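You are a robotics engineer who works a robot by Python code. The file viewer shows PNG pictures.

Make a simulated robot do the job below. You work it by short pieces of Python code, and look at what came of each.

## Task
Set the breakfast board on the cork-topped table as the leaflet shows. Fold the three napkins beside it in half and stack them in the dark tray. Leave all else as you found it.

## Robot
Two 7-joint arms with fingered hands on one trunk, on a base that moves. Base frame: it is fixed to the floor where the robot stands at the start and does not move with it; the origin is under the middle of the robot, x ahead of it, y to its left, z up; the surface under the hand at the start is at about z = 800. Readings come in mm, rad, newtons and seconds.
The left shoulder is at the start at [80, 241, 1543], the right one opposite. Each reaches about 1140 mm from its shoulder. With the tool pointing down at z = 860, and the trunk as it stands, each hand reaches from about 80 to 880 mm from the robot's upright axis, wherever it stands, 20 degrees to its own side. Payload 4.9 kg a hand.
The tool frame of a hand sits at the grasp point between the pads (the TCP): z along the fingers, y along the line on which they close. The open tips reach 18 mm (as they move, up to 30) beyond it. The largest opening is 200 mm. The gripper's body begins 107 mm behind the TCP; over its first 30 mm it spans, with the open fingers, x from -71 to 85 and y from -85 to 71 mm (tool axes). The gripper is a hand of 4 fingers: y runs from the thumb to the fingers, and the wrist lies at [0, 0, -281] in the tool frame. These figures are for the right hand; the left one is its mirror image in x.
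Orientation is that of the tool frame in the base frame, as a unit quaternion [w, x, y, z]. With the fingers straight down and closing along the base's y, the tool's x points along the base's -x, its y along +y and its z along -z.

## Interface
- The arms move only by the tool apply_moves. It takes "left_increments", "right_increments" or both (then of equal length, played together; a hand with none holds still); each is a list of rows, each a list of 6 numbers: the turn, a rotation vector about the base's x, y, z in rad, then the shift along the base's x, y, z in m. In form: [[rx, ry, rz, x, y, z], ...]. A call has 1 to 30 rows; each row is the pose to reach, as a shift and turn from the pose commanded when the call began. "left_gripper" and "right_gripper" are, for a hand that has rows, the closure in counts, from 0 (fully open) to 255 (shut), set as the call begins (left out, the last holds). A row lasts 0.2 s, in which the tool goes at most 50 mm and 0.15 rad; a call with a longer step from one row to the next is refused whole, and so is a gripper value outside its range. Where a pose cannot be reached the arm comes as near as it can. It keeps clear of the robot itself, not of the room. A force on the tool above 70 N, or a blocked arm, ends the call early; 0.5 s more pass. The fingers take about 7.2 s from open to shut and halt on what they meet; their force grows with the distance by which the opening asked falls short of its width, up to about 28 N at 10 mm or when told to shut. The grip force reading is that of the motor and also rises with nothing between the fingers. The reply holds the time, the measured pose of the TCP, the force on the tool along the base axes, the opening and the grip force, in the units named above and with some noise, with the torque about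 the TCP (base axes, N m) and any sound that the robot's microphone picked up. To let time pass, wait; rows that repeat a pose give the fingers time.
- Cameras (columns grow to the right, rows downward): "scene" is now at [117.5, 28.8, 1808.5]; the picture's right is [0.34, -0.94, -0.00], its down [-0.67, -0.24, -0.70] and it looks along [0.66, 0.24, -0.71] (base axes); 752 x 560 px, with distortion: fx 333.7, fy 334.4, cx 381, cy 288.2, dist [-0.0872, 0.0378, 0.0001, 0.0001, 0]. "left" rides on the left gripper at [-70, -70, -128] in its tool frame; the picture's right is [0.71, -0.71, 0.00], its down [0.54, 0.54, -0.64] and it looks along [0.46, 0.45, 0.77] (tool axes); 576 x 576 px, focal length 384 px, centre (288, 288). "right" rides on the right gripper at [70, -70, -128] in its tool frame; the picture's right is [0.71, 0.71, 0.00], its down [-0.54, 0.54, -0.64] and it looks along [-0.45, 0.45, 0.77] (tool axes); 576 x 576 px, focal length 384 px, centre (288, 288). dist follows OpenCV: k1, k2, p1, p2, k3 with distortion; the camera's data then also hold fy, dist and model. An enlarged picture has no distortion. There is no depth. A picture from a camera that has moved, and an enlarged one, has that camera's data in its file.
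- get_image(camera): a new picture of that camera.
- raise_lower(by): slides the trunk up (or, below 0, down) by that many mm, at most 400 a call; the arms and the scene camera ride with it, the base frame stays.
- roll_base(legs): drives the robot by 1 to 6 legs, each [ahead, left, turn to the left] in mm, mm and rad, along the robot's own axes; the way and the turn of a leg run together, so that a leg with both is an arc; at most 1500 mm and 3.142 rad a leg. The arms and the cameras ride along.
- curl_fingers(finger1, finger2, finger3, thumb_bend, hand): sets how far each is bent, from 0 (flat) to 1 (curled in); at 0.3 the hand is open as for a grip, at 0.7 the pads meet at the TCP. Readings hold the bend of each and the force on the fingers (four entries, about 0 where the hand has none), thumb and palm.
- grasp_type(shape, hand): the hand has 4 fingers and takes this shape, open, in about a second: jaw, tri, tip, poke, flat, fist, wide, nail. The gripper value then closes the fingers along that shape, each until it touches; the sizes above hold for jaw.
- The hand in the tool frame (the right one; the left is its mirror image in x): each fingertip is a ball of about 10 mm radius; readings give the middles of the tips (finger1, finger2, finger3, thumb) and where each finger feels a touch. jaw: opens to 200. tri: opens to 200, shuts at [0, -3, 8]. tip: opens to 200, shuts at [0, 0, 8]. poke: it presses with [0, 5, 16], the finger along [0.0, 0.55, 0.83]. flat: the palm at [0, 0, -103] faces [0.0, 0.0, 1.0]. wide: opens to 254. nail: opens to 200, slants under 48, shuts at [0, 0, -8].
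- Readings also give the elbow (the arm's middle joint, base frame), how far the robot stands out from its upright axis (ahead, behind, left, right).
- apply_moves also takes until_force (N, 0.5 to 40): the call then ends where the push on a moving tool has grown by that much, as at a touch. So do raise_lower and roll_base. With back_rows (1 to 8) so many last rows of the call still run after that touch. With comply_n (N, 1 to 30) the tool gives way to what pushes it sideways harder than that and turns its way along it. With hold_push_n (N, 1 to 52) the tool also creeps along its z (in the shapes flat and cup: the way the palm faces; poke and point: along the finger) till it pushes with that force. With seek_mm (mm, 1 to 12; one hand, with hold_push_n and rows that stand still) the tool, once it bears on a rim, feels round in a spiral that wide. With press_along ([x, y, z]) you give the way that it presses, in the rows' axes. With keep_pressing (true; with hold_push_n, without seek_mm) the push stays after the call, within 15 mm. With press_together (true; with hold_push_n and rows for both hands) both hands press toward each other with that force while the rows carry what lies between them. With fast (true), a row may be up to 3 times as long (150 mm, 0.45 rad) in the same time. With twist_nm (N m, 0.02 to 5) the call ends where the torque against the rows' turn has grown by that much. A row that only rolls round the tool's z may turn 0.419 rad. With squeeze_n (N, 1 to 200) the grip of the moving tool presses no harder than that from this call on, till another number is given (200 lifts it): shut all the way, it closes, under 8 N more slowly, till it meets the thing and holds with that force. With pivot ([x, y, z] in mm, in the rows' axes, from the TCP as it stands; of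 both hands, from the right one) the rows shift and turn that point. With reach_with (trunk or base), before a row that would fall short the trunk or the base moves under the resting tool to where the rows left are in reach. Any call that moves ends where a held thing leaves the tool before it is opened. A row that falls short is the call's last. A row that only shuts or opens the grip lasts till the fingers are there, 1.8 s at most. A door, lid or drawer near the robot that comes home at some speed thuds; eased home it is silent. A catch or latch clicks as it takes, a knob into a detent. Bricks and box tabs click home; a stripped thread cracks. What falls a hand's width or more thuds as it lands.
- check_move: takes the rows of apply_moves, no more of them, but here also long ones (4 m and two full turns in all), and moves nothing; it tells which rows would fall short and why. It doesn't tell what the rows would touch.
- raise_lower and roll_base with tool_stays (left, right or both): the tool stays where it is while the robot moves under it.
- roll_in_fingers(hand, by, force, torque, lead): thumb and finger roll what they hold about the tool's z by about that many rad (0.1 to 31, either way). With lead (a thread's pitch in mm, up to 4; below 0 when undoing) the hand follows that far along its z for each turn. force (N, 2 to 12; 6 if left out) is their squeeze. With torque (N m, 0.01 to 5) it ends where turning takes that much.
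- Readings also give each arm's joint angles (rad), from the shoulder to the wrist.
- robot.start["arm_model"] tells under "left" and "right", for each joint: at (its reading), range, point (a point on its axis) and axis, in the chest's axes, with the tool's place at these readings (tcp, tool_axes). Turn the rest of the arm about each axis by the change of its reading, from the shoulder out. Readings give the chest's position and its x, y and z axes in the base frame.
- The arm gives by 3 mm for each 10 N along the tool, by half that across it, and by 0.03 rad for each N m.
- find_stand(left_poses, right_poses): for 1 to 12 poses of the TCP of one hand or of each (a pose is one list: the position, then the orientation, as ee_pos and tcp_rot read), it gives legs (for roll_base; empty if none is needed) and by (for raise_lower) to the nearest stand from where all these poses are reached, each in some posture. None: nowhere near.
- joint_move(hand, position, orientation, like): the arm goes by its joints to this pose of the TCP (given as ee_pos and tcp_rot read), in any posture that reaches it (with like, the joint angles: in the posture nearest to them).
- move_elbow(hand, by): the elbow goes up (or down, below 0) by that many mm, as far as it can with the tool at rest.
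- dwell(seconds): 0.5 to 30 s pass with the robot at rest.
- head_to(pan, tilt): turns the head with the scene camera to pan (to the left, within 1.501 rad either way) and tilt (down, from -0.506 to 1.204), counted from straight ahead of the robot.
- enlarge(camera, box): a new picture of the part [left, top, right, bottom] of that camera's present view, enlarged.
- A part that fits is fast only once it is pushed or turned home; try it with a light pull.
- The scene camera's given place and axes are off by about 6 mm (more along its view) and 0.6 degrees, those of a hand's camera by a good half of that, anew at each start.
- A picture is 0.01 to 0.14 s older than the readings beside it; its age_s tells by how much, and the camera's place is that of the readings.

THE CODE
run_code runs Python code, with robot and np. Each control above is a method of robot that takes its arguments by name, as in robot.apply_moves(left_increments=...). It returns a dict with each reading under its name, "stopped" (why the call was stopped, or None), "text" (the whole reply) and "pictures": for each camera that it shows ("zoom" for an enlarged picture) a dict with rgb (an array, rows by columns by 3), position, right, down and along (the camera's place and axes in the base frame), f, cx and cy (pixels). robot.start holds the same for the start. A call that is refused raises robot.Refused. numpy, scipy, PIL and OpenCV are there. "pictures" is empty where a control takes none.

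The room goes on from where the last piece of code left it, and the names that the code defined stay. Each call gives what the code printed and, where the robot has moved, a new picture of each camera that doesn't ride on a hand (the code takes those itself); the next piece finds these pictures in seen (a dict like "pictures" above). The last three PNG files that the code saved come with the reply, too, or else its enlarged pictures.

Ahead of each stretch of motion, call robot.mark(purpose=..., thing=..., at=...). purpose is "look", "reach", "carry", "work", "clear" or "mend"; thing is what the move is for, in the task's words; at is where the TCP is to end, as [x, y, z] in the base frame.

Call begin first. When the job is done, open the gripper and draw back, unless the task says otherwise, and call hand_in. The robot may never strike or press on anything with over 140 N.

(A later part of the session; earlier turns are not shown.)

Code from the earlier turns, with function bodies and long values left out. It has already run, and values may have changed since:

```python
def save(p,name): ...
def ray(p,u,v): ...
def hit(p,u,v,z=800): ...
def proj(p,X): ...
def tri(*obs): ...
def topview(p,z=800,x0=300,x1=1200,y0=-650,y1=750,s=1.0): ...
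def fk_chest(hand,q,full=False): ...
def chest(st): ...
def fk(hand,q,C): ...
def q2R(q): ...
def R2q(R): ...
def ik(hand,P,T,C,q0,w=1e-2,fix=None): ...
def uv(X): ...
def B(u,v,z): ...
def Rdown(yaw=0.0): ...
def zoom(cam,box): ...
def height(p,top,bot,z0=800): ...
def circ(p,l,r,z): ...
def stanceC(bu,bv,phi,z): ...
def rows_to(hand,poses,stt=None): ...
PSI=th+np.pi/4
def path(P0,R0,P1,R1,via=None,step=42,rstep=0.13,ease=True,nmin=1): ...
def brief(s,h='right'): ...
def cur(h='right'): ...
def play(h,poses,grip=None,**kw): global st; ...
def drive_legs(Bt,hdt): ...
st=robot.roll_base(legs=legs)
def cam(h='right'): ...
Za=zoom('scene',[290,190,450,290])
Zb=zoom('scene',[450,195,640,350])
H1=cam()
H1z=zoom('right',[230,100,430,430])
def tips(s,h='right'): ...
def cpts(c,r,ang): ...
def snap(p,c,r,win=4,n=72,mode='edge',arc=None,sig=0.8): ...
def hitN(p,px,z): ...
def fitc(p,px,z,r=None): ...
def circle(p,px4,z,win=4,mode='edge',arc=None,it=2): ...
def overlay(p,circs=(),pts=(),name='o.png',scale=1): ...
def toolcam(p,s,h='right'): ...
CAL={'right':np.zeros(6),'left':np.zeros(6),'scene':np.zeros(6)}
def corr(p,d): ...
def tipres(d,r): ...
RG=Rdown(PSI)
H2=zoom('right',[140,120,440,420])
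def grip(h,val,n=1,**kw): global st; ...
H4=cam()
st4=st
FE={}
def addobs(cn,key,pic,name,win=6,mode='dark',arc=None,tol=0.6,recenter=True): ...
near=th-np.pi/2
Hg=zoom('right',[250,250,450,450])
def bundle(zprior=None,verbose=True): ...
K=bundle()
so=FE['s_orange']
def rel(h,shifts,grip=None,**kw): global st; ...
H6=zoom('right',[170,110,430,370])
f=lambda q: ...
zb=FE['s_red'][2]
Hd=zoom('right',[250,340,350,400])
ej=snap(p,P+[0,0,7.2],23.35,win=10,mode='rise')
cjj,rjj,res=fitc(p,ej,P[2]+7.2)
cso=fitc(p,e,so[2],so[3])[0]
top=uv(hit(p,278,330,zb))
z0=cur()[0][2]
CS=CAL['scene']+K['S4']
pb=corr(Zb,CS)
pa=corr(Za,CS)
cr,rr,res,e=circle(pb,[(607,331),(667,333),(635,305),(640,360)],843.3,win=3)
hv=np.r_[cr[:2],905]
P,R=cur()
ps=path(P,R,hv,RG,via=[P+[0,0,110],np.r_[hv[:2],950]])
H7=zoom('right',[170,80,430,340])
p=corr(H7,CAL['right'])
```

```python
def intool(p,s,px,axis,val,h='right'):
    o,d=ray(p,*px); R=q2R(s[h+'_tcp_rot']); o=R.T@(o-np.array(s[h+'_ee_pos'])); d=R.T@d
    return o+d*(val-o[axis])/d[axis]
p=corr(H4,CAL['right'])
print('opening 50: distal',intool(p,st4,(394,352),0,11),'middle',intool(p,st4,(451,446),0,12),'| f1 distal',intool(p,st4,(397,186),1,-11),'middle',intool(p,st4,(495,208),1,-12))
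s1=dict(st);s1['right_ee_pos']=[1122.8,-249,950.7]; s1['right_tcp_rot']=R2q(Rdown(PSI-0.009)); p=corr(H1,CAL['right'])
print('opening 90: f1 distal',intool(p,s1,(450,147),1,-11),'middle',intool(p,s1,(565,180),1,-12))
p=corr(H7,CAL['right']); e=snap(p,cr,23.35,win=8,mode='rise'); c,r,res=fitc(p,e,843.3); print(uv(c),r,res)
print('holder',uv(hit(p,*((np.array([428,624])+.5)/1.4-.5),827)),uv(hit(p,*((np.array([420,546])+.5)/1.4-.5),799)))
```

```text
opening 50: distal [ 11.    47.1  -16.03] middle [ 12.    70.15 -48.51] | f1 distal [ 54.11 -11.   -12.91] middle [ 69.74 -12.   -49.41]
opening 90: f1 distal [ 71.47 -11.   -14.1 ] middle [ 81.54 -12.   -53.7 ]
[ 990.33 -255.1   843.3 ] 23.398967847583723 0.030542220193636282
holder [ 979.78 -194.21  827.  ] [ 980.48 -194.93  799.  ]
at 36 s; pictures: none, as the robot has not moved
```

```python
g=np.r_[c[:2],839]
play('right',path(*cur(),g,RG,via=[g+[0,0,40]],step=28),grip=160)
grip('right',255,squeeze_n=12)
print(st['right_touch'])
assert 45<st['right_gripper_width']<55
sr=FE['s_red']; t=np.r_[sr[:2],866]
robot.mark(purpose='carry',thing='red jar',at=[t[0],t[1],849])
P,R=cur(); ps=path(P,R,t,RG,via=[P+[0,0,125],np.r_[t[:2],965]],step=45); print(len(ps))
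print(robot.check_move(right_increments=rows_to('right',ps))['text'])
print(np.array([uv(q[0]) for q in ps]))
```

```text
t 37.1 stop None | pos [ 914.5 -455.3  839.6] uv [ 989.32 -254.66  839.6 ] F [1.8, 0.9, -0.4] w 73.6 g 0.0 | elbow [ 628.05 -173.9  1314.  ] q [1.794, 1.056, -1.868, 1.168, 1.171, -1.127, -2.473] chest z 1544.4
t 39.4 stop None | pos [ 914.6 -456.   839.6] uv [ 989.56 -255.32  839.6 ] F [2.1, 1.4, -0.7] w 50.0 g 11.5 | elbow [ 628.05 -173.9  1314.  ] q [1.794, 1.056, -1.868, 1.166, 1.171, -1.127, -2.475] chest z 1544.3
[[34.6, -0.4, 8.5], [-0.3, 33.4, 7.8], [-32.1, 0.2, 6.7], [0.2, -34.3, 8.1]] [10.5, 10.6, 10.1, 0.1, 10.5, 0.0]
[[27.9, 0.3, 6.5], [0.9, 25.8, 5.9], [-24.6, -0.8, 6.4], [-1.0, -26.6, 7.1]]
25
every row is in reach
right fingertips at the last pose, as now bent (base frame): [[1200.0, 338.0, 858.0], [1212.0, 384.0, 858.0], [1257.0, 374.0, 859.0], [1248.0, 328.0, 858.0]]
[[ 989.56 -255.32  854.76]
 [ 989.73 -254.32  884.98]
 [ 992.89 -234.72  921.9 ]
 [ 999.2  -195.64  939.  ]
 [1005.94 -153.89  948.13]
 [1012.78 -111.49  953.57]
 [1019.65  -68.91  957.46]
 [1026.54  -26.24  960.17]
 [1033.43   16.47  962.12]
 [1040.33   59.2   963.46]
 [1047.23  101.94  964.32]
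 [1054.13  144.69  964.75]
 [1061.03  187.44  964.81]
 [1067.93  230.19  964.61]
 [1074.83  272.94  964.12]
 [1081.73  315.69  963.27]
 [1088.63  358.42  961.97]
 [1095.52  401.13  960.11]
 [1102.41  443.8   957.5 ]
 [1109.28  486.4   953.86]
 [1116.12  528.77  948.13]
 [1122.8   570.17  937.59]
 [1127.97  602.17  911.14]
 [1128.45  605.17  881.16]
 [1128.45  605.17  866.  ]]
at 39 s; pictures: scene
```

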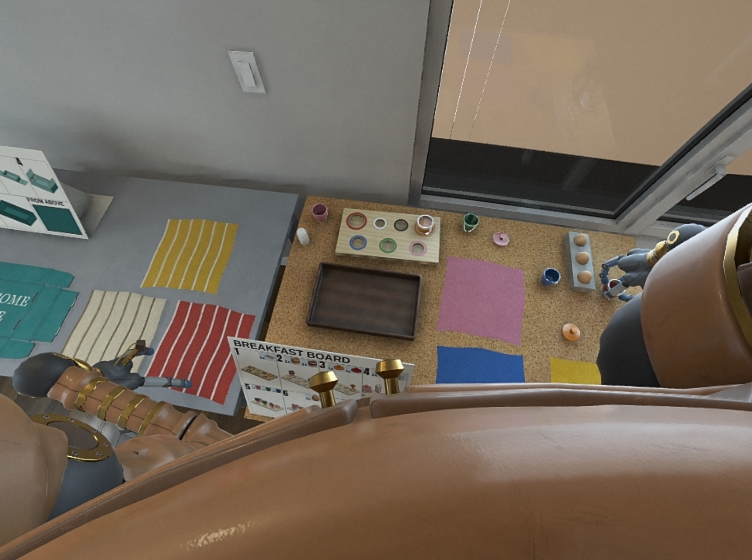

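```python
t=np.r_[sr[:2],869]; ps=path(P,R,t,RG,via=[P+[0,0,125],np.r_[t[:2],965]],step=45)
play('right',ps)
H8=zoom('right',[170,110,430,370]); p=corr(H8,CAL['right']); P,R=cur()
e=snap(p,sr[:3],sr[3]+.5,win=16,mode='dark',arc=(near-0.7,near+0.7)); cs_=fitc(p,e,sr[2],35.4); print(uv(cs_[0]),cs_[1:])
ej=snap(p,P+[0,0,5],23.35,win=10,mode='rise'); cjj,rjj,res=fitc(p,ej,P[2]+5); print(uv(cjj),rjj,res)
for dz in (4,6,7): print(dz,uv(fitc(p,ej,P[2]+dz)[0]),fitc(p,ej,P[2]+dz)[1])
overlay(p,[(cs_[0],35.4),(cjj,rjj),(cjj-[0,0,44.5],26.8)],name='a.png',scale=1.6);
```

```text
t 45.5 stop None | pos [1230.2  356.3  869.5] uv [1128.9   604.92  869.5 ] F [-2.2, 1.2, -1.5] w 50.3 g 12.6 | elbow [ 904.21  276.57 1287.  ] q [0.248, 0.949, -1.45, 0.925, 0.995, -1.29, -1.285] chest z 1543.5
[1125.14  605.34  819.73] (35.4, 0.021659436975273394)
[1127.4  606.4  874.5] 23.372134318358864 0.05460906762626294
4 [1127.37  607.24  873.5 ] 23.572445994646053
6 [1127.42  605.56  875.5 ] 23.171824200953015
7 [1127.45  604.72  876.5 ] 22.971515672692437
at 46 s; pictures: scene, a.png
```

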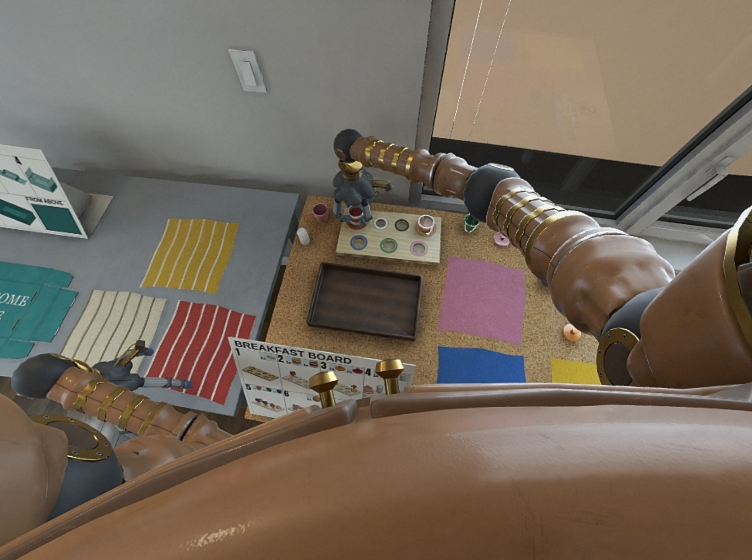

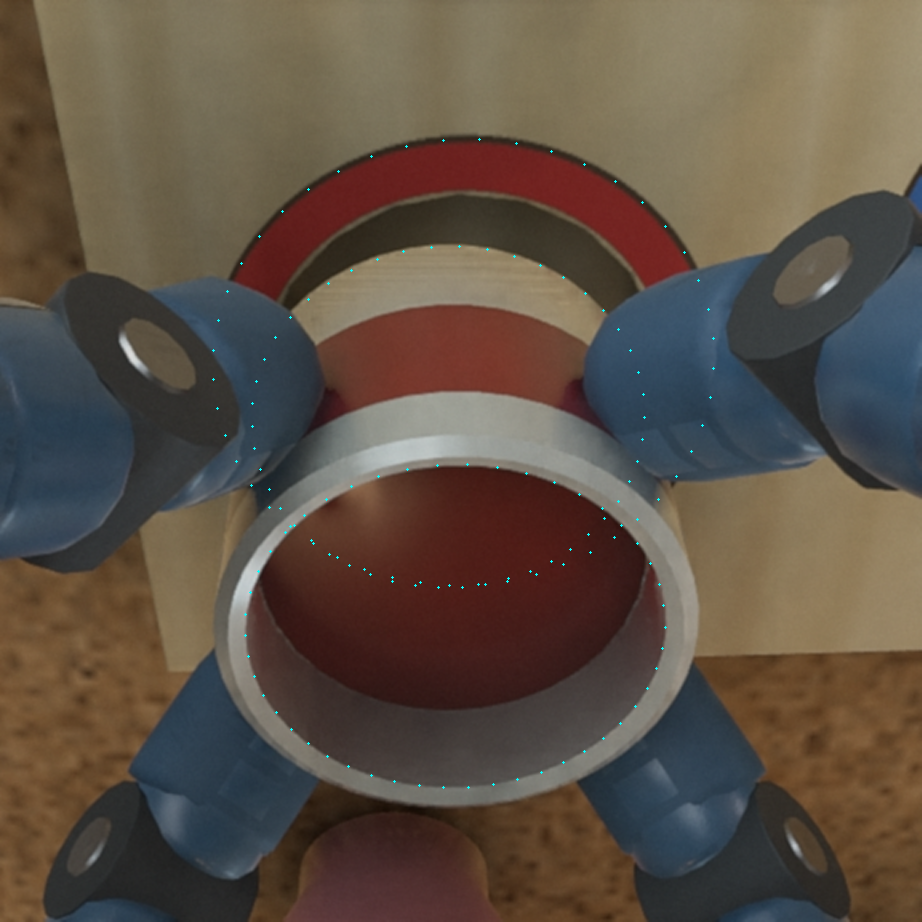

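```python
d=cs_[0]-cjj; dx,dy=d[:2]; z0=cur()[0][2]
rel('right',[[dx*0.7,dy*0.7,-2]]+[[dx,dy,-k] for k in (5,9,13,16,18,20,22,24,26)],until_force=6)
print('rim z',cur()[0][2]+5.1)
H9=zoom('right',[170,110,430,370]); save(H9,'a.png')
```

```text
t 47.8 stop stopped in row 9 (right hand): the force on the tool changed by as much as was asked; the commanded pose now lies on the row's line, as far along as the tool got | pos [1227.7  356.   850.6] uv [1126.52  604.11  850.6 ] F [-0.8, 1.0, 0.8] w 50.7 g 12.5 | elbow [ 898.42  284.54 1281.  ] q [0.225, 0.932, -1.443, 0.874, 0.99, -1.257, -1.306] chest z 1543.5
rim z 855.7
at 48 s; pictures: scene, a.png
```

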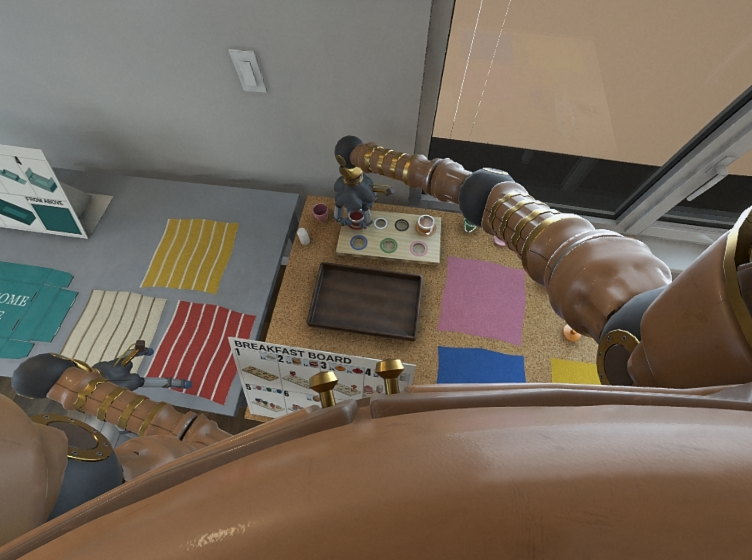

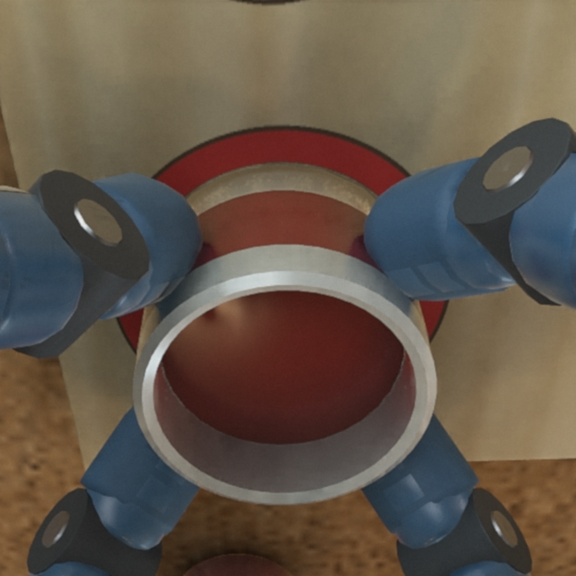

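```python
p2=corr(H2,CAL['right']); p1=corr(H1z,CAL['right'])
kt,res=tri((p2,*f((408,881))),(p1,*f((402,545)))); print('knob top',uv(kt),res)
for z in (824,826,828): print(z,circ(p2,f((363,881)),f((454,881)),z),circ(p1,f((372,545)),f((432,545)),z))
dt,res=tri((p2,*f((411,797))),(p1,*f((400,499)))); print('disc',uv(dt),res,circ(p2,f((278,797)),f((543,797)),dt[2]))
robot.mark(purpose='clear',thing='red jar',at=(cur()[0]+[0,0,70]).tolist())
grip('right',158)
lo=B(831,-111.5,826); hv=np.r_[lo[:2],885]
robot.mark(purpose='reach',thing='orange lid',at=[lo[0],lo[1],829])
P,R=cur(); ps=path(P,R,hv,RG,via=[P+[0,0,110],np.r_[hv[:2],945]],step=45)
print(robot.check_move(right_increments=rows_to('right',ps))['text'])
```

```text
knob top [1136.12  105.86  825.66] [0.3, 0.3]
824 (array([1135.88,  108.54,  824.  ]), np.float64(18.4)) (array([1136.29,  107.17,  824.  ]), np.float64(18.3))
826 (array([1135.73,  105.48,  826.  ]), np.float64(18.2)) (array([1136.41,  105.46,  826.  ]), np.float64(18.1))
828 (array([1135.58,  102.42,  828.  ]), np.float64(17.9)) (array([1136.53,  103.74,  828.  ]), np.float64(18.0))
disc [1135.99  102.1   807.98] [0.4, 0.4] (array([1135.72,  102.29,  807.98]), np.float64(55.6))
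t 49.2 stop None | pos [1227.6  356.1  850.3] uv [1126.4   604.18  850.3 ] F [-0.4, 1.2, 0.1] w 74.0 g 0.0 | elbow [ 898.21  285.51 1281.  ] q [0.223, 0.932, -1.443, 0.874, 0.988, -1.257, -1.306] chest z 1543.5
[[48.2, -0.6, 7.3], [0.1, 48.0, 7.7], [-46.1, 0.1, 7.0], [-0.4, -47.1, 8.1]] [0.0, 0.0, 0.0, 0.0, 0.0, 0.0]
every row is in reach
right fingertips at the last pose, as now bent (base frame): [[749.0, -309.0, 877.0], [763.0, -242.0, 877.0], [829.0, -257.0, 877.0], [815.0, -322.0, 877.0]]
at 49 s; pictures: scene
```

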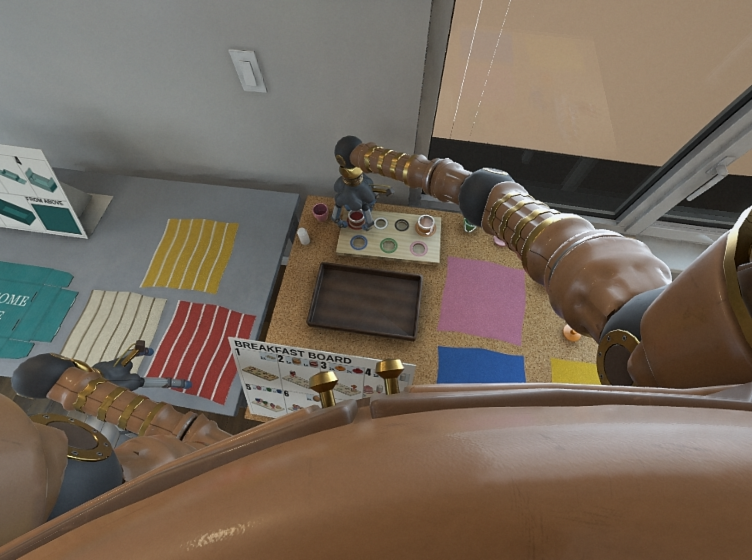

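```python
play('right',ps)
H10=zoom('right',[210,110,390,290]); p=corr(H10,CAL['right']); overlay(p,[(B(831,-111.5,825.7),9.1),(B(831,-111.5,808),27.8)],name='a.png',scale=1.4);
```

```text
t 54.7 stop None | pos [ 790.  -283.1  884.8] uv [ 831.66 -112.2   884.8 ] F [1.0, -1.1, 0.4] w 74.4 g 0.0 | elbow [ 594.17 -240.42 1483.  ] q [1.855, 1.508, -2.498, 1.902, 1.077, -0.742, -1.717] chest z 1544.1
at 55 s; pictures: scene, a.png
```

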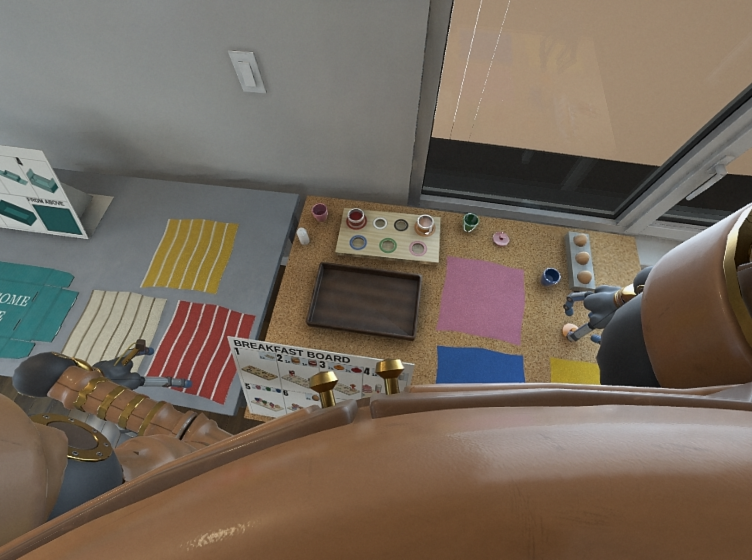

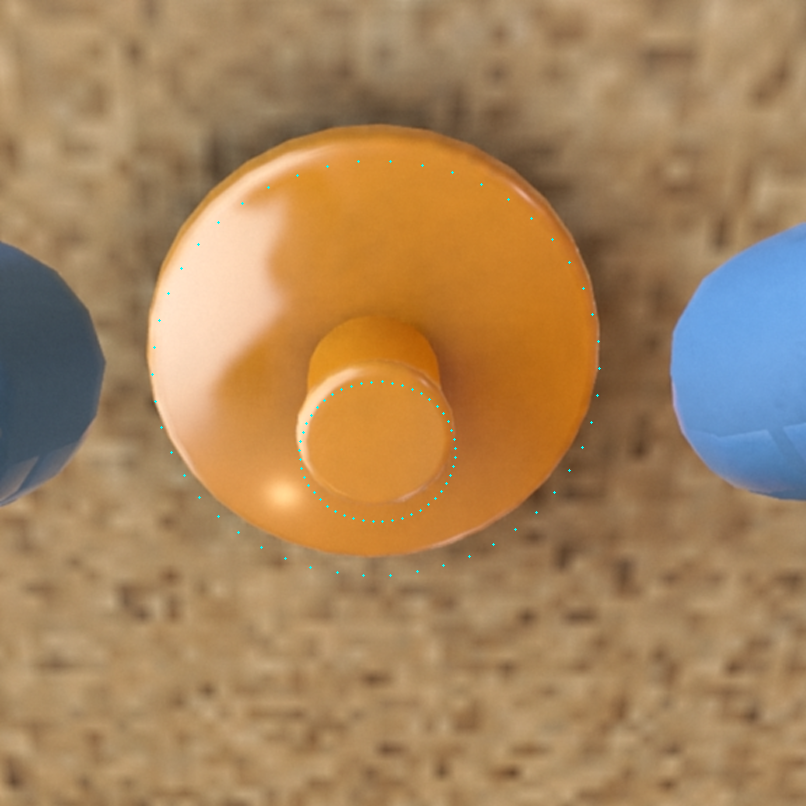

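```python
f14=lambda q:(np.array(q)+.5)/1.4-.5
kc=hit(p,*f14((376,436)),825.7); print(uv(kc))
print([(z,uv(hit(p,*f14((373,316)),z))[1]-uv(kc)[1],circ(p,f14((309,372)),f14((438,372)),z)[1]) for z in (808,810,812,814)])
print([(z,uv(hit(p,*f14((374,556)),z))[1]-uv(kc)[1],uv(hit(p,*f14((374,124)),z))[1]-uv(kc)[1]) for z in (802,804,806,808,810)])
print([(z,uv(hit(p2,*f((410,797)),z))[1]-105.86) for z in (808,810,812,814)])
```

```text
[ 831.16 -113.76  825.7 ]
[(808, np.float64(-6.818366609891342), np.float64(16.0)), (810, np.float64(-7.704721171808927), np.float64(15.8)), (812, np.float64(-8.591075733726498), np.float64(15.7)), (814, np.float64(-9.477430295644055), np.float64(15.5))]
[(802, np.float64(30.721786233926352), np.float64(-27.695243333039087)), (804, np.float64(29.494151791319638), np.float64(-28.351320024381636)), (806, np.float64(28.266517348712938), np.float64(-29.007396715724184)), (808, np.float64(27.03888290610618), np.float64(-29.663473407066732)), (810, np.float64(25.81124846349951), np.float64(-30.31955009840928))]
[(808, np.float64(-3.59962665513153)), (810, np.float64(-6.259704565275271)), (812, np.float64(-8.919782475418941)), (814, np.float64(-11.579860385562654))]
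at 55 s; pictures: none, as the robot has not moved
```

```python
g=np.r_[kc[:2],829]
play('right',path(*cur(),g,RG,via=[g+[0,0,30]],step=18),grip=212)
grip('right',255,squeeze_n=8)
print(st.get('right_touch'))
H11=zoom('right',[200,190,400,390]); st11=st; p=corr(H11,CAL['right']); overlay(p,[(kc,9.1)],proj(p,tips(st)),name='a.png',scale=1.4);
```

```text
t 56.5 stop None | pos [ 789.  -284.1  830.7] uv [ 830.89 -113.38  830.7 ] F [-0.1, 0.3, 5.8] w 34.0 g 0.1 | elbow [ 605.43 -230.86 1440.  ] q [1.826, 1.412, -2.534, 1.778, 1.054, -0.712, -1.731] chest z 1544.2
t 58.3 stop None | pos [ 788.4 -283.9  832.8] uv [ 830.26 -113.31  832.8 ] F [-0.6, 0.2, 8.8] w 12.6 g 7.5 | elbow [ 604.45 -231.07 1441.  ] q [1.827, 1.415, -2.532, 1.784, 1.052, -0.714, -1.731] chest z 1544.1
[[15.1, 0.2, 7.6], [0.0, 13.1, 7.0], [-15.6, -1.3, 8.1], [-0.3, -17.6, 8.5]] [15.8, 10.1, 13.6, 0.1, 7.7, 0.0]
[[12.5, -2.0, 14.2], [0.2, 6.9, 9.5], [-10.2, -2.5, 12.9], [0.2, -10.8, 6.3]]
at 58 s; pictures: scene, a.png
```

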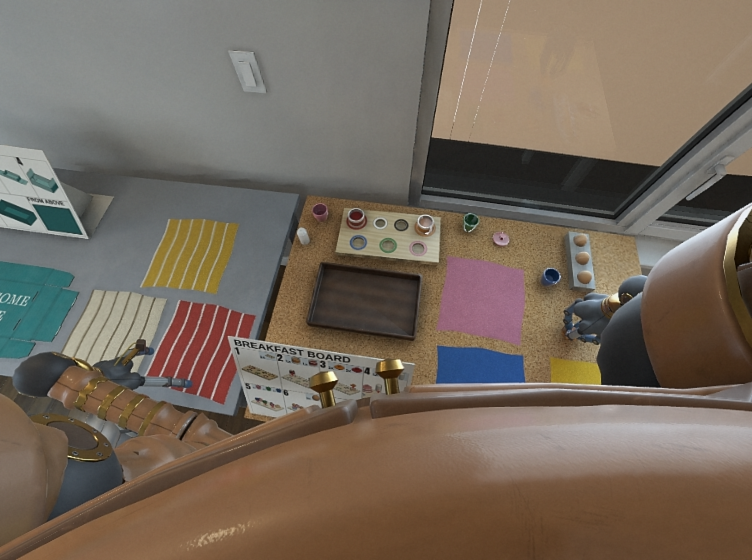

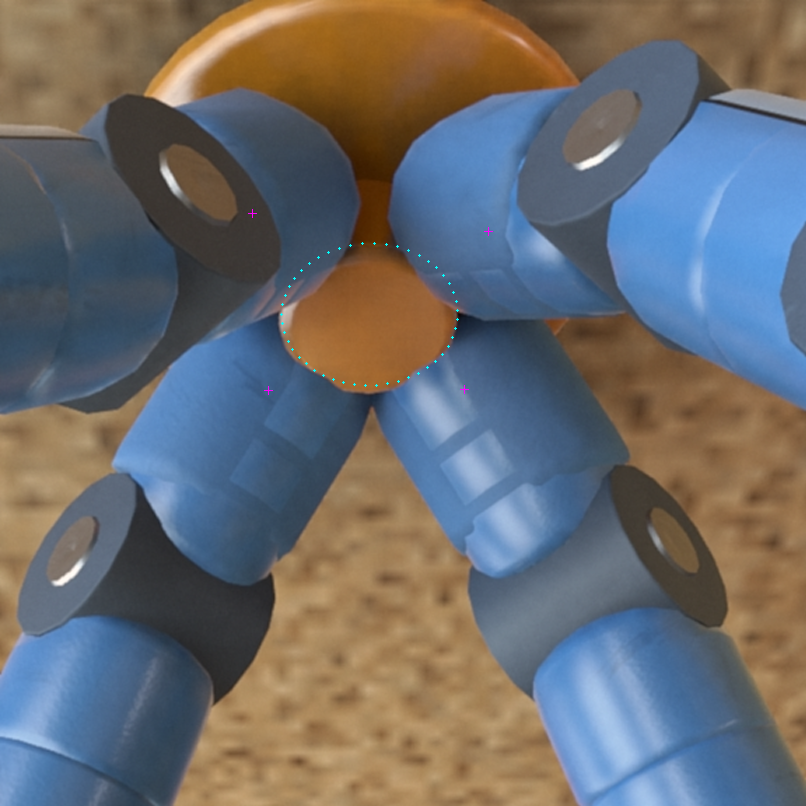

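```python
P,R=cur(); jo=B(1133.3,369.3,856); t=np.r_[jo[:2],912]
robot.mark(purpose='carry',thing='orange lid',at=[t[0],t[1],884])
ps=path(P,R,t,RG,via=[P+[0,0,115],np.r_[t[:2],955]],step=45)
play('right',ps); print(st['right_fingertips'],st.get('right_touch'))
H12=zoom('right',[190,130,410,350]); p=corr(H12,CAL['right']); P,R=cur()
overlay(p,[(jo,23.35),(P+[0,0,-26.8],27.8),(P+[0,0,-7],9.1)],name='a.png',scale=1.6);
save(zoom('scene',[395,190,455,245]),'b.png')
```

```text
t 62.7 stop None | pos [1186.   125.3  908.2] uv [1133.82  369.78  908.2 ] F [0.1, 0.9, 1.5] w 12.6 g 7.8 | elbow [ 929.6    51.92 1370.  ] q [0.806, 1.208, -1.962, 1.433, 1.229, -1.154, -1.246] chest z 1543.2
[[15.3, 0.1, 9.5], [0.1, 12.4, 9.5], [-15.2, 0.1, 7.2], [-0.3, -17.6, 8.5]] [[9.9, -0.5, 11.1], [0.5, 6.9, 8.1], [-10.0, -1.6, 10.8], [0.3, -11.3, 5.8]]
at 63 s; pictures: scene, a.png, b.png
```

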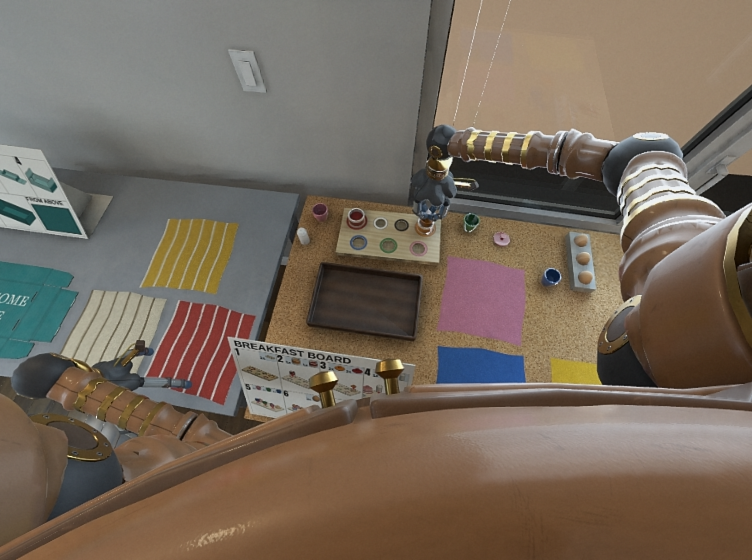

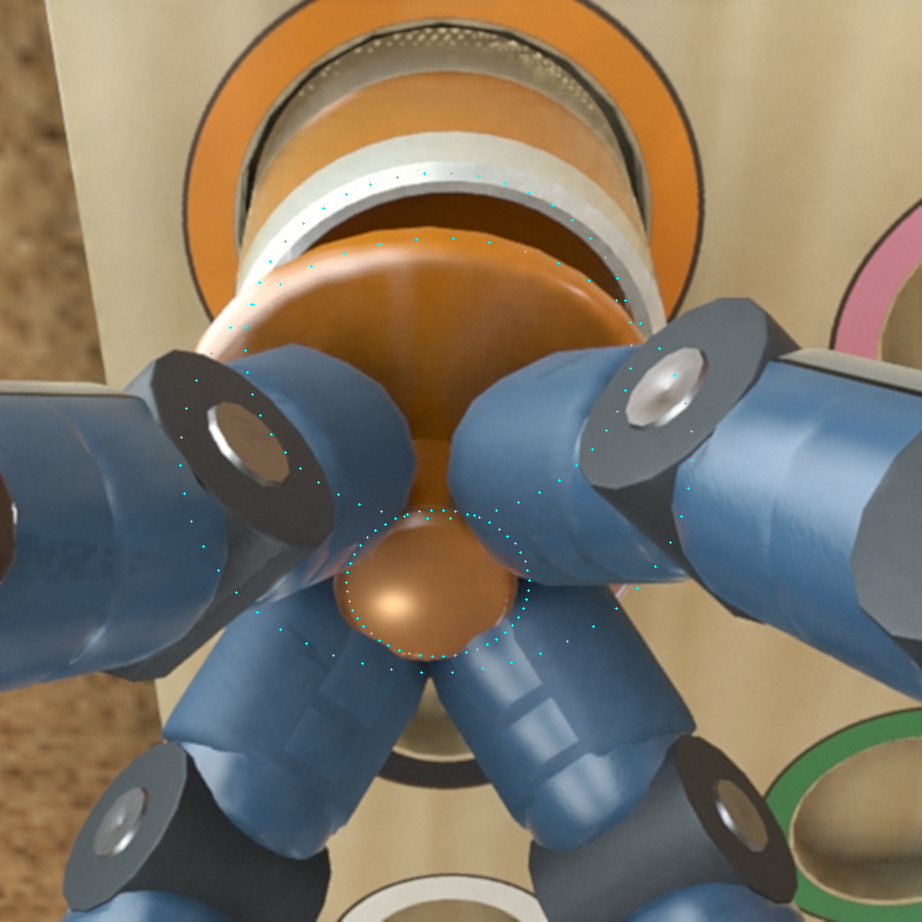

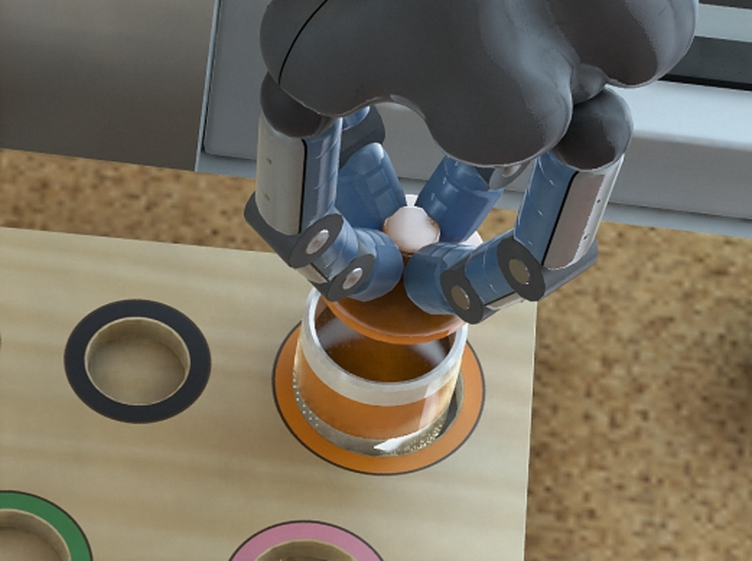

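```python
def arcfit(p,c,r,win,mode,half=0.7,free=False,az=None):
    az=near if az is None else az
    for w in (win,3):
        e=snap(p,c,r,w,mode=mode,arc=(az-half,az+half),n=40); c,rr,res=fitc(p,e,c[2],None if free else r)
    print(uv(c),round(rr,2),round(res,3),len(e)); return c
def lidcheck(H,sock,jo,dz=-29.5,mj='rise',ml='edge'):
    p=corr(H,CAL['right']); P,R=cur()
    print('ring'); cr=arcfit(p,FE[sock][:3],35.45,14,'dark',half=1.7,free=True)
    print('jar'); cj=arcfit(p,np.r_[cr[:2],856.],23.35,8,mj,half=0.6)
    print('lid'); cl=arcfit(p,P+[0,0,dz],28,8,ml,half=0.5)
    overlay(p,[(cr,35.45),(cj,23.35),(cl,28)],name='a.png',scale=1.5); print('TCP',uv(P))
    return cr,cj,cl
H12b=zoom('right',[180,90,420,330]); cr_,cj_,cl_=lidcheck(H12b,'s_orange',jo,ml='fall')
```

```text
ring
[1132.28  369.58  819.73] 35.57 0.038 40
jar
[1132.06  370.13  856.  ] 23.35 0.06 40
lid
[1135.13  370.09  878.7 ] 28 0.03 38
TCP [1133.82  369.78  908.2 ]
at 63 s; pictures: a.png
```

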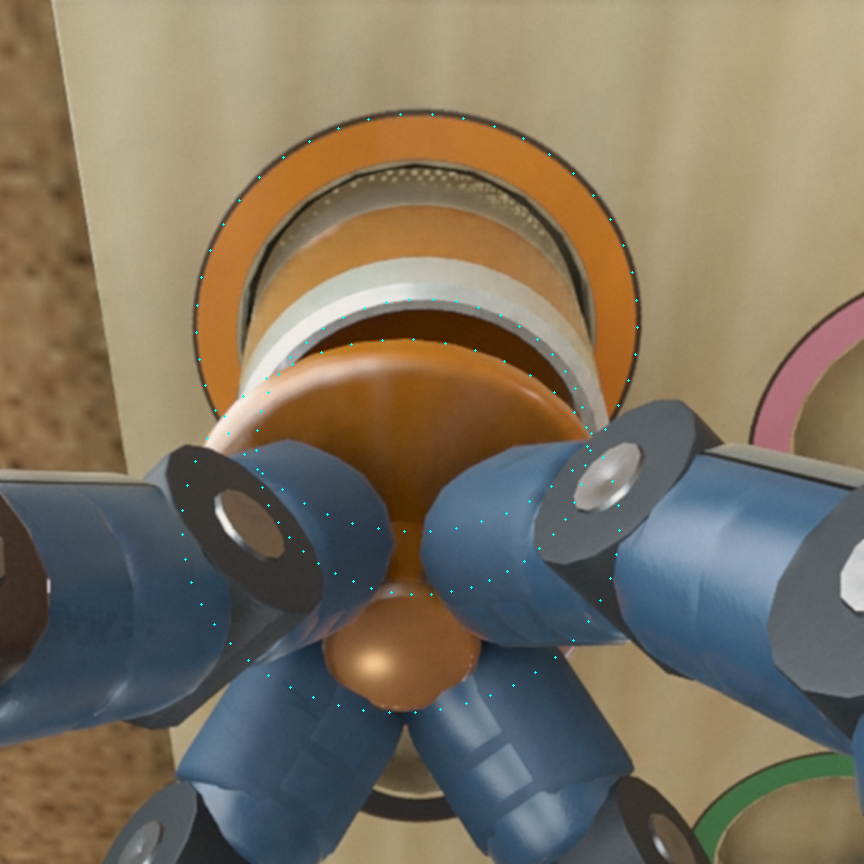

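```python
p7=corr(H7,CAL['right']); c7=fitc(p7,snap(p7,cr,23.35,win=8,mode='rise'),843.3)[0]
for z in (833,834,835,836):
    e=snap(p7,np.r_[c7[:2],835],26.8,win=6,mode=[0,-1,-1],arc=(near-.6,near+.6)); print(z,uv(fitc(p7,e,z,26.8)[0])-uv(c7))
p=corr(H12b,CAL['right'])
print('band'); cb=arcfit(p,np.r_[cj_[:2],847.3],26.8,8,[0,-1,-1],half=0.6)
print('inner'); ci_=arcfit(p,cj_+B(0,1.7,0),23.35,3,'rise',half=0.6)
overlay(p,[(cb,26.8),(ci_,23.35)],name='a.png',scale=1.5);
```

```text
833 [ -0.01   0.24 -10.3 ]
834 [ 0.01 -0.12 -9.3 ]
835 [ 0.02 -0.48 -8.3 ]
836 [ 0.03 -0.84 -7.3 ]
band
[1132.15  371.36  847.3 ] 26.8 0.029 40
inner
[1132.09  371.52  856.  ] 23.35 0.017 40
at 63 s; pictures: a.png
```

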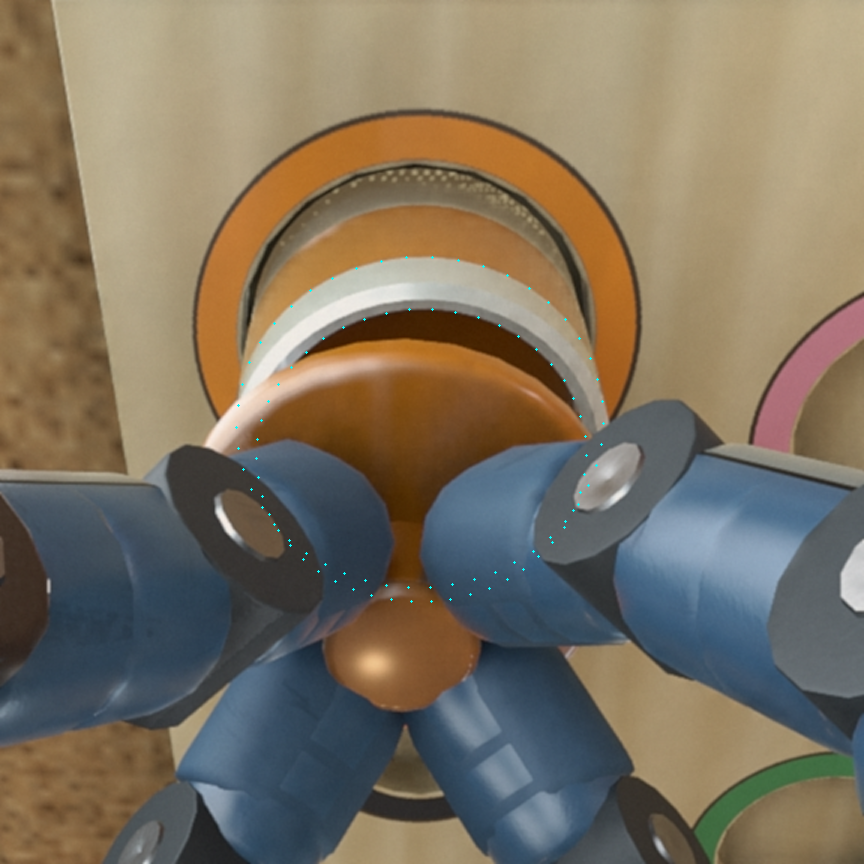

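```python
P,R=cur(); print('knob',uv(hit(p,*((np.array([403,648])+.5)/1.5-.5),P[2]-7)))
d=ci_-cl_; dx,dy=d[:2]; z0=P[2]
rel('right',[[dx*0.6,dy*0.6,-3]]+[[dx,dy,-k] for k in (7,11,15,18,20,22,24,26,28,30)],until_force=5)
H13=zoom('right',[180,110,420,350]); save(H13,'a.png'); save(zoom('scene',[395,190,455,245]),'b.png')
```

```text
knob [1134.83  369.9   901.2 ]
t 65.4 stop stopped in row 11 (right hand): the force on the tool changed by as much as was asked; the commanded pose now lies on the row's line, as far along as the tool got | pos [1183.4  126.8  884.2] uv [1130.97  370.71  884.2 ] F [1.4, 0.8, 1.5] w 12.6 g 7.9 | elbow [ 926.95   59.54 1358.  ] q [0.789, 1.178, -1.979, 1.388, 1.216, -1.121, -1.257] chest z 1544.5
at 65 s; pictures: scene, a.png, b.png
```

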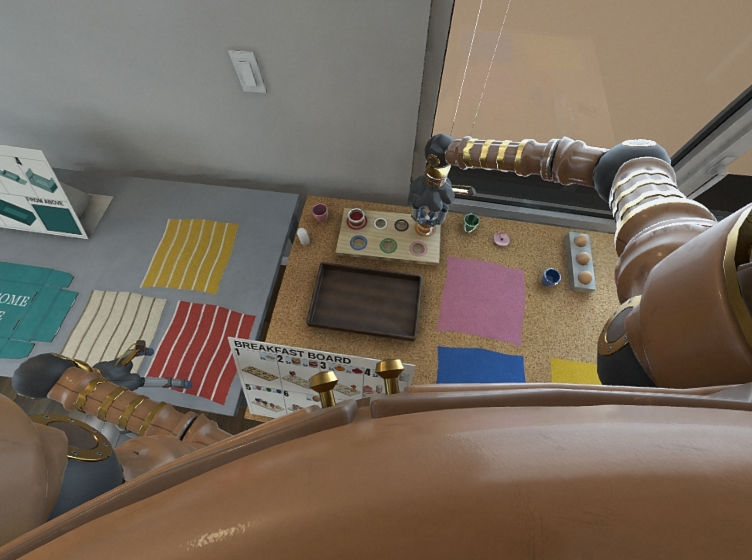

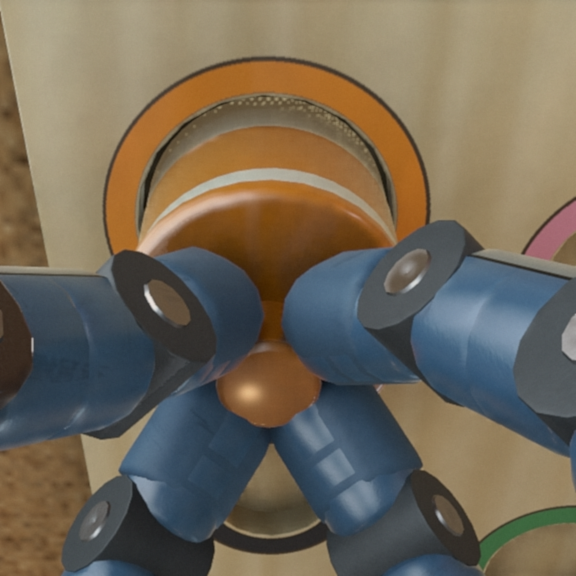

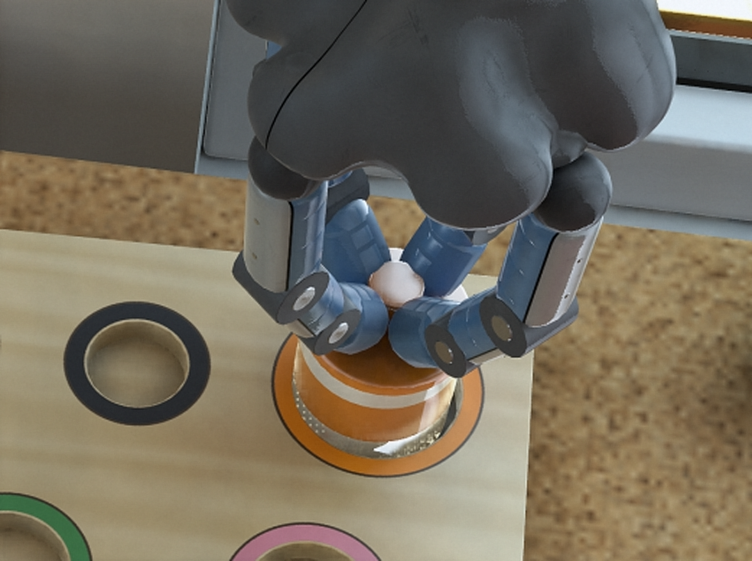

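```python
robot.mark(purpose='clear',thing='orange lid',at=(cur()[0]+[0,0,40]).tolist())
grip('right',215)
lr=kt.copy(); hv=np.r_[lr[:2],875]
robot.mark(purpose='reach',thing='red lid',at=[lr[0],lr[1],834])
P,R=cur(); ps=path(P,R,hv,RG,via=[P+[0,0,55],np.r_[hv[:2],935]],step=40)
play('right',ps)
H14=zoom('right',[200,110,400,310]); p=corr(H14,CAL['right']); overlay(p,[(np.r_[lr[:2],825.7],9.1),(np.r_[lr[:2],803.3],28)],name='a.png',scale=1.4);
save(zoom('scene',[330,190,450,270]),'b.png')
```

```text
t 66.5 stop None | pos [1183.4  126.8  884. ] uv [1130.97  370.71  884.  ] F [1.5, 0.8, 0.9] w 30.7 g 0.1 | elbow [ 926.95   59.54 1358.  ] q [0.789, 1.178, -1.981, 1.388, 1.215, -1.121, -1.255] chest z 1544.5
[[25.8, -0.2, 9.0], [0.5, 24.8, 8.2], [-24.6, 0.3, 8.3], [0.3, -26.2, 7.7]] [0.0, 0.1, 0.0, 0.1, 0.0, 0.0]
t 69.8 stop None | pos [1132.8 -132.8  874.3] uv [1135.6   106.26  874.3 ] F [0.3, 2.0, -0.9] w 31.1 g 0.1 | elbow [ 841.37  -90.6  1377.  ] q [1.204, 1.234, -2.079, 1.401, 1.274, -1.037, -1.644] chest z 1544.4
at 70 s; pictures: scene, a.png, b.png
```

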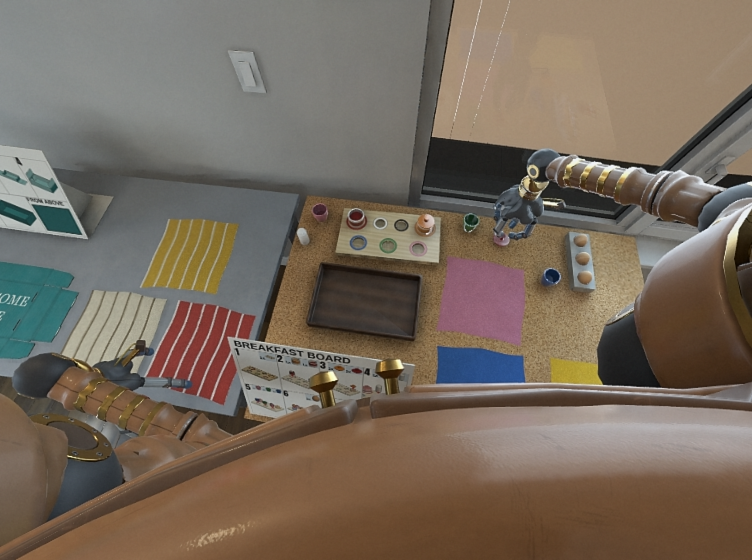

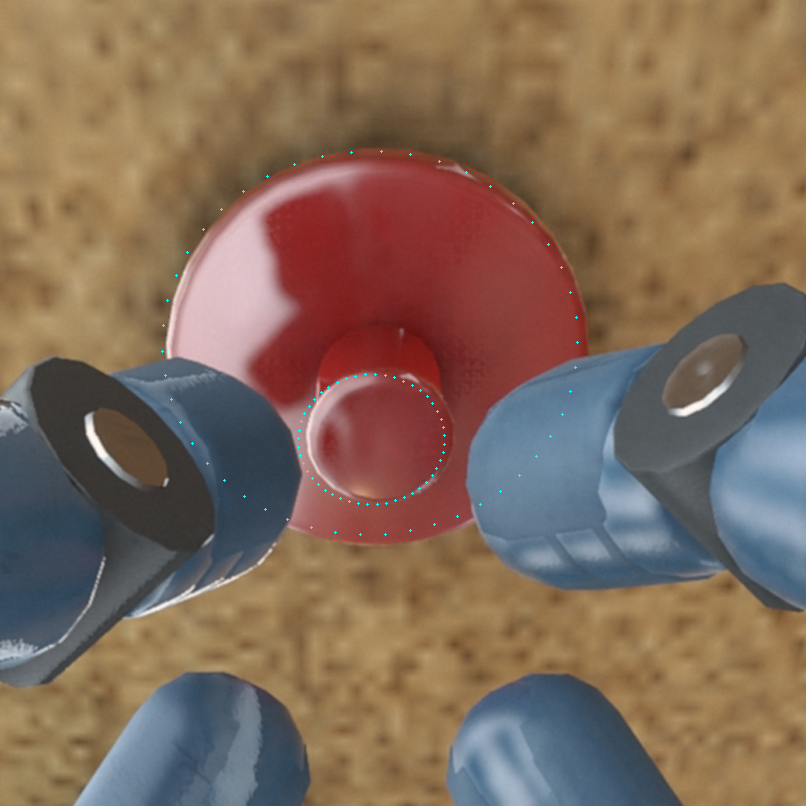

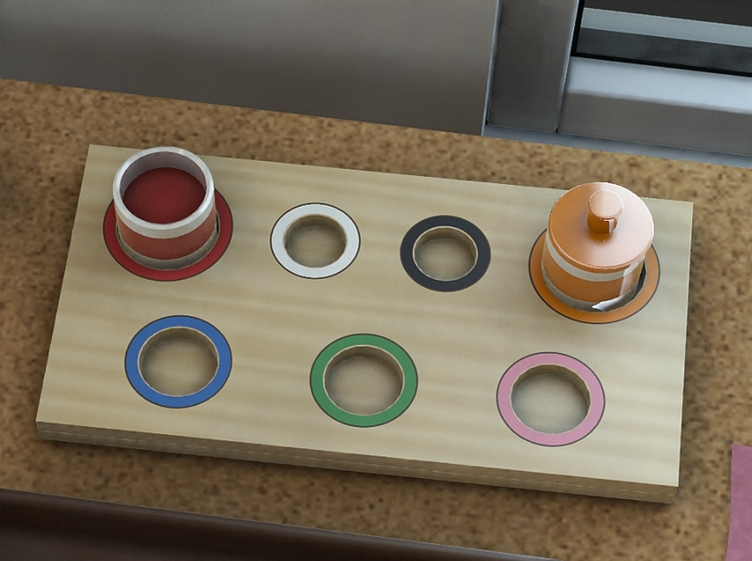

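```python
kc=hit(p,*f14((381,438)),825.7); print(uv(kc))
g=np.r_[kc[:2],833.3]
play('right',path(*cur(),g,RG,via=[g+[0,0,25]],step=20))
grip('right',255,squeeze_n=8); print(st.get('right_touch'))
assert 9<st['right_gripper_width']<17
zpick=cur()[0][2]
P,R=cur(); jr=B(1126,604.5,856); t=np.r_[jr[:2],908]
robot.mark(purpose='carry',thing='red lid',at=[t[0],t[1],885])
ps=path(P,R,t,RG,via=[P+[0,0,125],np.r_[t[:2],960]],step=45)
print(np.array([uv(q[0]) for q in ps]).round().tolist())
play('right',ps); print(st['right_fingertips'],st.get('right_touch'))
H15=zoom('right',[180,90,420,330]); p=corr(H15,CAL['right']); P,R=cur()
cr_=arcfit(p,B(1126,605,819.7),35.45,14,'dark',half=1.7,free=True)
cb=arcfit(p,np.r_[cr_[:2],846.6],26.8,8,[0,-1,-1],half=0.6)
cl_=arcfit(p,P+[0,0,803.3-zpick],28,8,'edge',half=0.5)
overlay(p,[(cr_,35.45),(cb,26.8),(cl_,28)],name='a.png',scale=1.5);
```

```text
[1134.89  105.45  825.7 ]
t 71.2 stop None | pos [1131.9 -133.1  833.9] uv [1134.78  105.78  833.9 ] F [0.7, 0.9, 1.2] w 31.1 g 0.2 | elbow [ 841.95  -74.12 1353.  ] q [1.175, 1.176, -2.098, 1.307, 1.265, -0.99, -1.681] chest z 1544.3
t 72.5 stop None | pos [1132.  -133.3  833.8] uv [1134.92  105.61  833.8 ] F [0.5, 0.9, 1.3] w 11.5 g 7.6 | elbow [ 841.95  -74.12 1353.  ] q [1.176, 1.176, -2.098, 1.307, 1.265, -0.99, -1.679] chest z 1544.3
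[[15.6, 0.0, 7.3], [-0.4, 15.0, 7.7], [-14.6, 0.5, 7.3], [-0.1, -16.0, 8.6]] [10.3, 7.2, 10.2, 0.1, 6.5, 0.1]
[[9.8, -1.1, 10.7], [-0.1, 8.9, 6.8], [-9.1, 1.6, 10.6], [0.9, -9.3, 6.3]]
[[1135.0, 106.0, 849.0], [1135.0, 106.0, 879.0], [1135.0, 120.0, 919.0], [1134.0, 157.0, 940.0], [1133.0, 199.0, 950.0], [1132.0, 242.0, 955.0], [1132.0, 285.0, 958.0], [1131.0, 329.0, 959.0], [1130.0, 372.0, 959.0], [1129.0, 415.0, 959.0], [1129.0, 458.0, 958.0], [1128.0, 501.0, 956.0], [1127.0, 544.0, 953.0], [1126.0, 587.0, 945.0], [1126.0, 604.0, 923.0], [1126.0, 604.0, 908.0]]
t 76.9 stop None | pos [1227.6  355.9  907.9] uv [1126.44  603.99  907.9 ] F [-0.8, 1.8, -0.4] w 12.6 g 8.3 | elbow [ 946.94  263.18 1358.  ] q [0.29, 1.157, -1.794, 1.045, 1.299, -1.176, -1.161] chest z 1545.4
[[15.6, 0.0, 7.3], [-0.4, 15.0, 7.7], [-14.6, 0.5, 7.3], [-0.1, -16.0, 8.6]] [[10.1, -0.9, 10.6], [0.1, 9.1, 7.8], [-8.9, 0.1, 9.9], [-0.1, -9.0, 6.5]]
[1125.56  605.53  819.7 ] 35.5 0.016 40
[1125.35  605.59  846.6 ] 26.8 0.034 40
[1127.11  603.11  877.4 ] 28 0.238 29
at 77 s; pictures: scene, a.png
```

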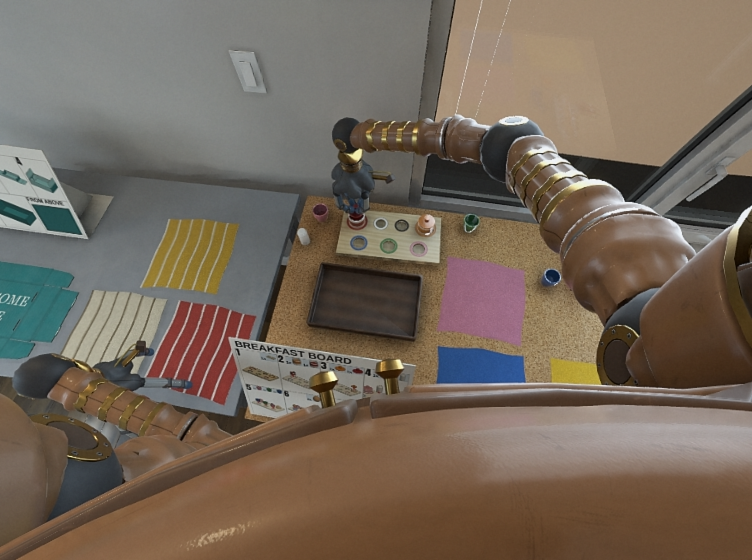

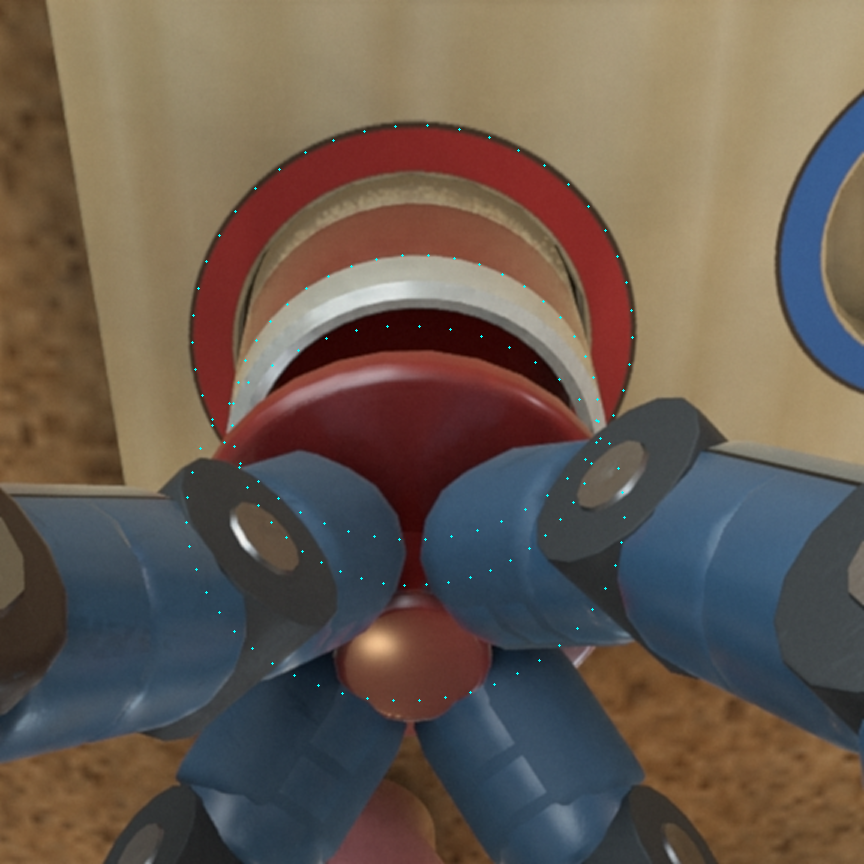

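```python
f15=lambda q:(np.array(q)+.5)/1.5-.5
for dz in (-30.5,-29.5,-28.5):
    c0=fitc(p,[f15(q) for q in [(415,351),(300,378),(530,385),(350,359),(480,362)]],P[2]+dz,28)[0]
    c0=hit(p,*f15((415,351)),P[2]+dz)+B(0,28,0)
    cl_=arcfit(p,c0,28,3,'fall',half=0.5); print('  knob',uv(hit(p,*f15((413,658)),P[2]+dz+22.5)),circ(p,f15((335,655)),f15((492,655)),P[2]+dz+22.5)[1])
p12=corr(H12b,CAL['right']); print('orange knob width',circ(p12,f15((324,648)),f15((481,648)),901.2))
```

```text
[1126.5   606.15  877.4 ] 28 0.027 40
  knob [1126.25  606.33  899.9 ] 18.4
[1126.52  605.69  878.4 ] 28 0.032 40
  knob [1126.27  605.56  900.9 ] 18.3
[1126.54  605.23  879.4 ] 28 0.037 40
  knob [1126.29  604.8   901.9 ] 18.1
orange knob width (array([1134.89,  369.9 ,  901.2 ]), np.float64(18.2))
at 77 s; pictures: none, as the robot has not moved
```

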